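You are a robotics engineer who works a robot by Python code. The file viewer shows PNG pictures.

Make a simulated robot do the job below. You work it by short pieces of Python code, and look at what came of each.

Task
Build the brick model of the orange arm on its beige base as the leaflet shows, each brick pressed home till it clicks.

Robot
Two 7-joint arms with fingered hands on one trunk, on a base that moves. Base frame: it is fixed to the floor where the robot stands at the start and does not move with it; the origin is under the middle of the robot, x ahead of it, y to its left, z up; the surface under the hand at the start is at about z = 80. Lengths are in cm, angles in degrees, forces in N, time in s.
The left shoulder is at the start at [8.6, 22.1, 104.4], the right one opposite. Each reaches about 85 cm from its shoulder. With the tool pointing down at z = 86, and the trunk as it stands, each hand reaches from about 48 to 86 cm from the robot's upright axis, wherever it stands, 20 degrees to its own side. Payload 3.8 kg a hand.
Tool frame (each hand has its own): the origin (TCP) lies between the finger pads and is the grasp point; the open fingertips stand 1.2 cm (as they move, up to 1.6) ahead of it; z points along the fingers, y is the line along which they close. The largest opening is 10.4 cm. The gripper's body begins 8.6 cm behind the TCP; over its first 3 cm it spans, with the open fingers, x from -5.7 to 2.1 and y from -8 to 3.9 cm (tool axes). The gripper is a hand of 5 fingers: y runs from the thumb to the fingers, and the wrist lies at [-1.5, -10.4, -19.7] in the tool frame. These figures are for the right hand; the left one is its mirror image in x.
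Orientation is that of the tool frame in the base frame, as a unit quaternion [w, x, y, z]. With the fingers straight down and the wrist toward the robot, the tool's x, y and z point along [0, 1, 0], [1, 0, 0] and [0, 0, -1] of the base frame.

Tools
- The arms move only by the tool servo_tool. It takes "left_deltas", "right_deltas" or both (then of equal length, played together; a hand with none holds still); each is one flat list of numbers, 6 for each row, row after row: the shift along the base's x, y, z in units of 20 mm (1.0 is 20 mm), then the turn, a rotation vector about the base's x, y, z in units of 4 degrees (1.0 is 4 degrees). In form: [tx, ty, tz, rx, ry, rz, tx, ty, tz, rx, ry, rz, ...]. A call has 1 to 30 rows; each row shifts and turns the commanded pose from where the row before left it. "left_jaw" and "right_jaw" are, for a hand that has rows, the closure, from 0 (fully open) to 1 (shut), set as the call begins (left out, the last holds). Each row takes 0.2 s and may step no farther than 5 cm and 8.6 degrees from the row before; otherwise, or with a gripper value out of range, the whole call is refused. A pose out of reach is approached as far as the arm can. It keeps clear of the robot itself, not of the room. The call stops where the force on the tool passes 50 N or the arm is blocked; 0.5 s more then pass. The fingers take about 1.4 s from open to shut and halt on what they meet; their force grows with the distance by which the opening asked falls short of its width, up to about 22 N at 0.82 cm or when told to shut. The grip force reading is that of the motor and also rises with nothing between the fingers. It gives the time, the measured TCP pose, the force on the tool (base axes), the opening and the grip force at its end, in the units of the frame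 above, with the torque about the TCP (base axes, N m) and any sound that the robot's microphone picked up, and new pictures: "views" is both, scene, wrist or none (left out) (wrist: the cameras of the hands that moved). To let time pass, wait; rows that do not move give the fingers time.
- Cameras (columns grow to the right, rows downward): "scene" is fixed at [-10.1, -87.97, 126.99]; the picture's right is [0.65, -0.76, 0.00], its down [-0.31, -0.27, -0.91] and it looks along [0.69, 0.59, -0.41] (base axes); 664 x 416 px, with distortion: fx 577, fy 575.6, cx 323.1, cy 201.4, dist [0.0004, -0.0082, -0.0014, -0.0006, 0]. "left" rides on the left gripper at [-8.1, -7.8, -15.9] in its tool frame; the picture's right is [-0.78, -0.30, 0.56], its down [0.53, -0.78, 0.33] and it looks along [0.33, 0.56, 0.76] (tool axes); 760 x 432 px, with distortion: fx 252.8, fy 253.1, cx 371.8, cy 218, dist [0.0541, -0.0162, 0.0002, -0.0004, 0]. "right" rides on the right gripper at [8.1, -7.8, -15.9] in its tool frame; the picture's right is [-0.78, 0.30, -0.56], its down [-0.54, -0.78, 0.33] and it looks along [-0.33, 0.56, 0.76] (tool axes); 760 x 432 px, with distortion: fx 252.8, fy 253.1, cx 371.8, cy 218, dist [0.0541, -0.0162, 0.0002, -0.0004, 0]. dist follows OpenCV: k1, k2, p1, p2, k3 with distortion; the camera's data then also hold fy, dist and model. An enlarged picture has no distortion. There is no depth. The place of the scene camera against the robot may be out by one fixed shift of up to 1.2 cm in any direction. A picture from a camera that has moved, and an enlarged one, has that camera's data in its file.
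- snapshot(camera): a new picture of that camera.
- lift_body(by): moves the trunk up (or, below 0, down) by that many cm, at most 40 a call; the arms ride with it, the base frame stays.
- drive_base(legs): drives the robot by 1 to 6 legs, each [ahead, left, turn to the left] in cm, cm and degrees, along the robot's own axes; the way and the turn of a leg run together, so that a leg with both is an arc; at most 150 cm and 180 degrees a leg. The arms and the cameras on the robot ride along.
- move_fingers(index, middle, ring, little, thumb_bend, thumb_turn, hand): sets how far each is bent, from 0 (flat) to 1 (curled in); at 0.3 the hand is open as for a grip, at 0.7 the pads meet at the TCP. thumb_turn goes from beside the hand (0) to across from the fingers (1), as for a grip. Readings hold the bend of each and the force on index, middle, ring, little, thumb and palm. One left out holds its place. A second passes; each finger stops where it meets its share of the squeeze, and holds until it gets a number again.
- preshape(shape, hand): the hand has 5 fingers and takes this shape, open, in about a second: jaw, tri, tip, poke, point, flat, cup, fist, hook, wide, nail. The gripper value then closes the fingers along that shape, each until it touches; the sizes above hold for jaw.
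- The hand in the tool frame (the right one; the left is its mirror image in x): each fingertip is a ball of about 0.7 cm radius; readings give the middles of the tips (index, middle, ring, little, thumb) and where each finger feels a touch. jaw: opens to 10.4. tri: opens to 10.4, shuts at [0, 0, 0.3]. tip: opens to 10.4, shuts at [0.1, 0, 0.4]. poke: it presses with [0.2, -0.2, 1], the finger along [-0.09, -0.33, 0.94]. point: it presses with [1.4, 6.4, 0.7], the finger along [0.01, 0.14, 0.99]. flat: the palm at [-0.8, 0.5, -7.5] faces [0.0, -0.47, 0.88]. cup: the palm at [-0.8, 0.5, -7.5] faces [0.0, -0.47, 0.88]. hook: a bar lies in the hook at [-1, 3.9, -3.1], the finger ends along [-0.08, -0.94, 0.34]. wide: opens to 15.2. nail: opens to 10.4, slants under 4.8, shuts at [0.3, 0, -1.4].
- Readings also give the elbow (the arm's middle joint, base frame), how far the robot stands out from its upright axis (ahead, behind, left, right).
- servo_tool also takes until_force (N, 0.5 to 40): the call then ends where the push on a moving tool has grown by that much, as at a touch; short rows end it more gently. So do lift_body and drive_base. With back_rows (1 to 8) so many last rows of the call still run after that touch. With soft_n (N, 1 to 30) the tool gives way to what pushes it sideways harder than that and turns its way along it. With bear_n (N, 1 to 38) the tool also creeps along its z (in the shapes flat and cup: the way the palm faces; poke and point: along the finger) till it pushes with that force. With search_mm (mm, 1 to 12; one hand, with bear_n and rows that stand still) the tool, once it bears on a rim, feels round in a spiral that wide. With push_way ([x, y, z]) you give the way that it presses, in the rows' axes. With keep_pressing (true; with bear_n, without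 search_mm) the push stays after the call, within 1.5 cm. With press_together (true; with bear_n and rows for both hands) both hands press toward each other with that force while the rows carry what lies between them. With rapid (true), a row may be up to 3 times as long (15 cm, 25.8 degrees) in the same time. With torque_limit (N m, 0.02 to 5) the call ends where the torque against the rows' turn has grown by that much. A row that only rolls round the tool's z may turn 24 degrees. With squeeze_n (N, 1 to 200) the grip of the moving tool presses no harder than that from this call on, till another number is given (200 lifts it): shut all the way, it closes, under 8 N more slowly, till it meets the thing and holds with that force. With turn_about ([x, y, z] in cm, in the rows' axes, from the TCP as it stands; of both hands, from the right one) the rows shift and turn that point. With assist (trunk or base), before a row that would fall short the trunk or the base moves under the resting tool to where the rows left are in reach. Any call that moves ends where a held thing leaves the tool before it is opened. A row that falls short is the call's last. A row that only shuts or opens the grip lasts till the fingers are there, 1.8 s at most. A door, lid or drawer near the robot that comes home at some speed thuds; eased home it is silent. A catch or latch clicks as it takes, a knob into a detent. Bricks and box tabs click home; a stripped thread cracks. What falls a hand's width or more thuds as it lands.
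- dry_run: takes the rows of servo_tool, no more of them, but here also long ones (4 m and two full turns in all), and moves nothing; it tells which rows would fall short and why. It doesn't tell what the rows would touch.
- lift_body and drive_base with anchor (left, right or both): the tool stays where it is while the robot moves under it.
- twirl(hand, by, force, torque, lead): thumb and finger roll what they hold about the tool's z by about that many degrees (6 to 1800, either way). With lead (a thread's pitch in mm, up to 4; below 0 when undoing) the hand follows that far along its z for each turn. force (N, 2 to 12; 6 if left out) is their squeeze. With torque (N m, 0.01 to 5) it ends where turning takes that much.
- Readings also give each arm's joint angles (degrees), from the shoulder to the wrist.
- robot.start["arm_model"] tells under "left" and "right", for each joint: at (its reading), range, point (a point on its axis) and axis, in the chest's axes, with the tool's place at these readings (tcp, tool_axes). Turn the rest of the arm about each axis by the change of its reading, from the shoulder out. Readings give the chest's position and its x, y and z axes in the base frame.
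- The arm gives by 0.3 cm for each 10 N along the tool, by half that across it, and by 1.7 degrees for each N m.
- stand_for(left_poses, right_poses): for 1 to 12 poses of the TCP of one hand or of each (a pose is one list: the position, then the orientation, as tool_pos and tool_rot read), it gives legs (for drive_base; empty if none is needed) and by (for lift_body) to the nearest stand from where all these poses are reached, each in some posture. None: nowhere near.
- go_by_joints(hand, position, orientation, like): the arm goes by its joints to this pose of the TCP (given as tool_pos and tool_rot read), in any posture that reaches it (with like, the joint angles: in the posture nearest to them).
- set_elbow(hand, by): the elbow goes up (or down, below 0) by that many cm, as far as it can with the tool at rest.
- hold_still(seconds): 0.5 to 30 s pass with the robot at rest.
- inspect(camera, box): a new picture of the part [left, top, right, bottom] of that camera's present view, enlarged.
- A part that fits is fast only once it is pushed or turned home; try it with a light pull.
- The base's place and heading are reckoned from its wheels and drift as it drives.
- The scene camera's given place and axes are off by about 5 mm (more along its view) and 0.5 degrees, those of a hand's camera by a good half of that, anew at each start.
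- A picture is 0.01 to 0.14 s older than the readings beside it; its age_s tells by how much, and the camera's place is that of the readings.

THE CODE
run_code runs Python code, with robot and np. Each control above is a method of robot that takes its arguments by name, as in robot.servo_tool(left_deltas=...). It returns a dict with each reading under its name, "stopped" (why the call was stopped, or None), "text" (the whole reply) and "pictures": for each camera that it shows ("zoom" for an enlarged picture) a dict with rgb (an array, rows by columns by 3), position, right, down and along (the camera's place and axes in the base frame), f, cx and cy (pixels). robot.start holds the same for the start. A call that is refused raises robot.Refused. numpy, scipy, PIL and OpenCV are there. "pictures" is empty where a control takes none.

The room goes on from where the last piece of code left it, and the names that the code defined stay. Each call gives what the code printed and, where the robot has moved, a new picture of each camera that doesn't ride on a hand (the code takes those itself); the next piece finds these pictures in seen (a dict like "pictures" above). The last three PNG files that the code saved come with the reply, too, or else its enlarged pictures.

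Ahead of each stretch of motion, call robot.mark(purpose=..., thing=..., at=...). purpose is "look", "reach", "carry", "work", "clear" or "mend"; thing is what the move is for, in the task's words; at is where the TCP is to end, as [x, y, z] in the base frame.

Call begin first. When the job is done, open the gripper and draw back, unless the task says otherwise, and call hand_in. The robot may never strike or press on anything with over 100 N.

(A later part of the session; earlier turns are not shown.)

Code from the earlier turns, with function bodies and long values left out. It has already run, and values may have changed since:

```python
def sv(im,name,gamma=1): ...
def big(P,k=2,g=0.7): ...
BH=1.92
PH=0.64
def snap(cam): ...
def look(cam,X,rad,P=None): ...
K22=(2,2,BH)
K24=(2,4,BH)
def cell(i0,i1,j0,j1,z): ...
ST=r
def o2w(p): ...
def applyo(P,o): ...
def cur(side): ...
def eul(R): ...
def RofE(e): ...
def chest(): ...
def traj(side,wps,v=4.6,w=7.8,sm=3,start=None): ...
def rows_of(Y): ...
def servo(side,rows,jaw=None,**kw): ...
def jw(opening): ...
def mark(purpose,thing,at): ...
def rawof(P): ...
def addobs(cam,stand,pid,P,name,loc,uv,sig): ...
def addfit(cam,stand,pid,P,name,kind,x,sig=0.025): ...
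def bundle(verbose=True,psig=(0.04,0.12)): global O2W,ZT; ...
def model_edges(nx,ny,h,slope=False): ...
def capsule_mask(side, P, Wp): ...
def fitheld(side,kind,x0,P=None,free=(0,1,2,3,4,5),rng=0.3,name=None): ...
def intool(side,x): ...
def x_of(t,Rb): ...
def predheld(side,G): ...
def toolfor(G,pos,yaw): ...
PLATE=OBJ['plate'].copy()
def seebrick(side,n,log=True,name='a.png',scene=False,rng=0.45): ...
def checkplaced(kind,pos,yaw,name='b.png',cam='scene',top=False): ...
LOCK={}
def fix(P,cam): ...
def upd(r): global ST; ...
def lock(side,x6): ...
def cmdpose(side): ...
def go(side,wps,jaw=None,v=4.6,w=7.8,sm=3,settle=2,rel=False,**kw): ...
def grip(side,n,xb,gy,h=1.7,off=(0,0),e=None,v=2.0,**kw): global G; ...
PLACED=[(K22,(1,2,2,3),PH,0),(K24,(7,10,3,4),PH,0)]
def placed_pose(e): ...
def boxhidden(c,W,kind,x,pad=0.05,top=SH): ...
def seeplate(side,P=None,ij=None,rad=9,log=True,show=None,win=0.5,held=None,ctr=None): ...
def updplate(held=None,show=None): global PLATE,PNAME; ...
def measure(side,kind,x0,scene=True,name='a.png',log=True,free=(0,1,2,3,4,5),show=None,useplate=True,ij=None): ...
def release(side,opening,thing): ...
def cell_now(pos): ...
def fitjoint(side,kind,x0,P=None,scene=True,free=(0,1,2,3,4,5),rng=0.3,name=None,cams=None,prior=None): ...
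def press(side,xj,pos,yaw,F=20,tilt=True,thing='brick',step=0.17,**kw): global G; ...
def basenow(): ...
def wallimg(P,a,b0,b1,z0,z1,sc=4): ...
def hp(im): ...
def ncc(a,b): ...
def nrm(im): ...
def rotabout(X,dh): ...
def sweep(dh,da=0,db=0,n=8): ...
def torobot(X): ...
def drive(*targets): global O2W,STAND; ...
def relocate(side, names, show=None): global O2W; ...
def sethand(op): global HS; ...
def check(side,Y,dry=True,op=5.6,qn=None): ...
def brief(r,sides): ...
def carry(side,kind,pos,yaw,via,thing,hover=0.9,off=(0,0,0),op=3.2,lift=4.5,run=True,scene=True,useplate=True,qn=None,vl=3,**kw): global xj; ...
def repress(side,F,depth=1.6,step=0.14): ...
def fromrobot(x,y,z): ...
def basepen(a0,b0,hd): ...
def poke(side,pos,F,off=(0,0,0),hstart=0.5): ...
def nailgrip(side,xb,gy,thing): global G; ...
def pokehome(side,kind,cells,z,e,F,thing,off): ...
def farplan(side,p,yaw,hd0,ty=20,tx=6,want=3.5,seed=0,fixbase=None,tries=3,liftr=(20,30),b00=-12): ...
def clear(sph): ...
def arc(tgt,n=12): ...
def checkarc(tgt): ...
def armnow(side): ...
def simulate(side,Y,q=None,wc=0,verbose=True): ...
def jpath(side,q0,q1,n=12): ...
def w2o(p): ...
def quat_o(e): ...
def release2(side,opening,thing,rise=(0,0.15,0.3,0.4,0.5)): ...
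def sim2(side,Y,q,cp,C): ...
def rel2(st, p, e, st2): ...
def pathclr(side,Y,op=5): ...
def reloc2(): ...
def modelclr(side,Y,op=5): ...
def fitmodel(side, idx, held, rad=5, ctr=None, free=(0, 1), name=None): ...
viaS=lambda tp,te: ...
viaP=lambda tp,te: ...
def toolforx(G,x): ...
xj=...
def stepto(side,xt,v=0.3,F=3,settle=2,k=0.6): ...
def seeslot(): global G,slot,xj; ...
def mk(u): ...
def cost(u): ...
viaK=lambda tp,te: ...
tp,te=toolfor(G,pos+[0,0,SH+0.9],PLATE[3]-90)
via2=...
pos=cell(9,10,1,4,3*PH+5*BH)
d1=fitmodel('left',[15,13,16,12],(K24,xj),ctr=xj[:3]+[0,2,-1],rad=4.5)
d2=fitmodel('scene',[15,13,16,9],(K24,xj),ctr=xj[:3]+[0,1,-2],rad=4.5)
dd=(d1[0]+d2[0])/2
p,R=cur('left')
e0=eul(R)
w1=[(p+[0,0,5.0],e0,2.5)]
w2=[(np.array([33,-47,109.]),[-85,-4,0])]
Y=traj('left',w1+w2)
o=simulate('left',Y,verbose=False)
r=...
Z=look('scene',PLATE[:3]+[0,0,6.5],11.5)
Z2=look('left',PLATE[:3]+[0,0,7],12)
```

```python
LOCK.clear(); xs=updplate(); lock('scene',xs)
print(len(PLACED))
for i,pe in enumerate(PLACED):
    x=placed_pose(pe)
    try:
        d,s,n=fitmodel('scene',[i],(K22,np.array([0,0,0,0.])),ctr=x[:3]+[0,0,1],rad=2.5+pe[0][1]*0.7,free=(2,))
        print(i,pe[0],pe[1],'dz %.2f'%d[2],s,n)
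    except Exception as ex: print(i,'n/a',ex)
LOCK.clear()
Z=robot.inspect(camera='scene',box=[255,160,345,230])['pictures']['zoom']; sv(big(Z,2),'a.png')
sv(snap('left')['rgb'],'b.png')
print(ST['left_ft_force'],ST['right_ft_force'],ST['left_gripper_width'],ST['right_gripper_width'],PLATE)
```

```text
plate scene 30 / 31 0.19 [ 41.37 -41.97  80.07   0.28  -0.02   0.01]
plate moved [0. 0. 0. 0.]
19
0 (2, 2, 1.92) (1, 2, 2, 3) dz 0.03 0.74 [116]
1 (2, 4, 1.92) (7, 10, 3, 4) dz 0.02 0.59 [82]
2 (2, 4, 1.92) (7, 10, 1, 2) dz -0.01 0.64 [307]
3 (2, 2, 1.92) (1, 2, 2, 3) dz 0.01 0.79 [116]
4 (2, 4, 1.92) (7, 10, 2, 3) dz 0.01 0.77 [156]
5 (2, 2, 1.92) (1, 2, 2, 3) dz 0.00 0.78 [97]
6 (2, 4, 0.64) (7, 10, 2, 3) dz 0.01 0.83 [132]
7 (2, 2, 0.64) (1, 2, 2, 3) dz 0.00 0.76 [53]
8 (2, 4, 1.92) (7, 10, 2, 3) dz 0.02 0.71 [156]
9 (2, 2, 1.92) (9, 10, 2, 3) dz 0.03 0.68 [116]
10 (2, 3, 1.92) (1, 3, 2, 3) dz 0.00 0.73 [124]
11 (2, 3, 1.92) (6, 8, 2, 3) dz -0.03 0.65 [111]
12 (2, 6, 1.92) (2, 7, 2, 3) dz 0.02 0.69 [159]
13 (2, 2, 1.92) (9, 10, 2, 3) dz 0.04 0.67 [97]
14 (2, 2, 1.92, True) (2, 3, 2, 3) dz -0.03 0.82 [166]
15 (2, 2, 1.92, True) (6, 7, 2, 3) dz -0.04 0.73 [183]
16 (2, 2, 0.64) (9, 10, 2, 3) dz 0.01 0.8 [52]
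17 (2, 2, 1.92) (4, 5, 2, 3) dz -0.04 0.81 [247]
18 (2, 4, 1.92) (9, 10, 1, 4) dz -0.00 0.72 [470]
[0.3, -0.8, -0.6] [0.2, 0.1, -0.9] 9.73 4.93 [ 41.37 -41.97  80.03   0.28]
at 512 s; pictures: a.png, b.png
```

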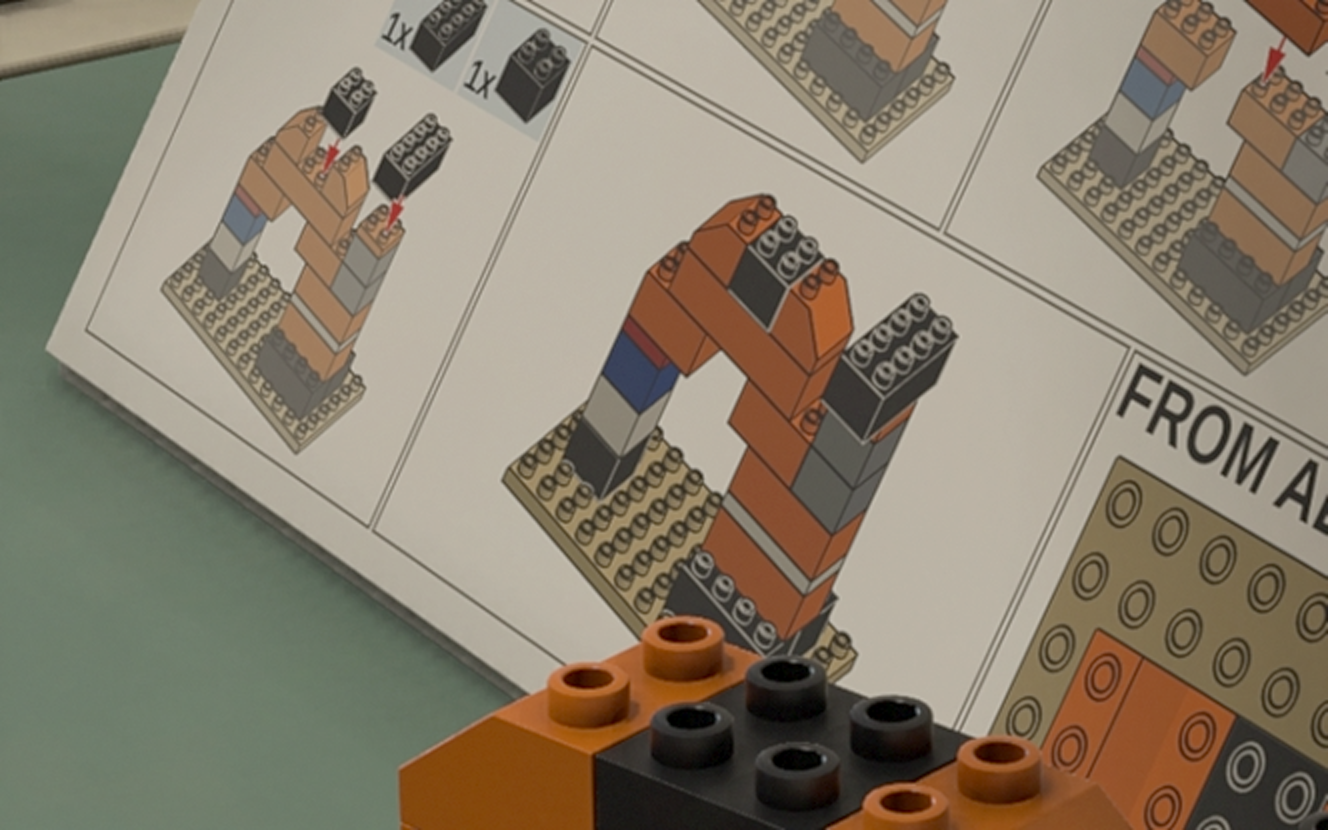

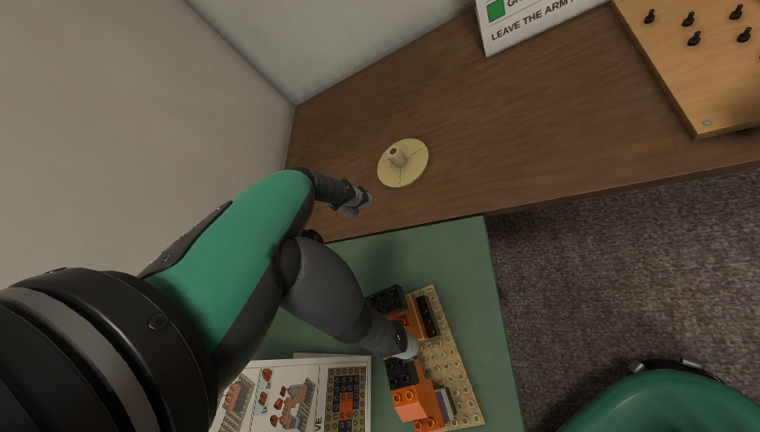

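Request:
hand_in()

```text
Handed in.
```

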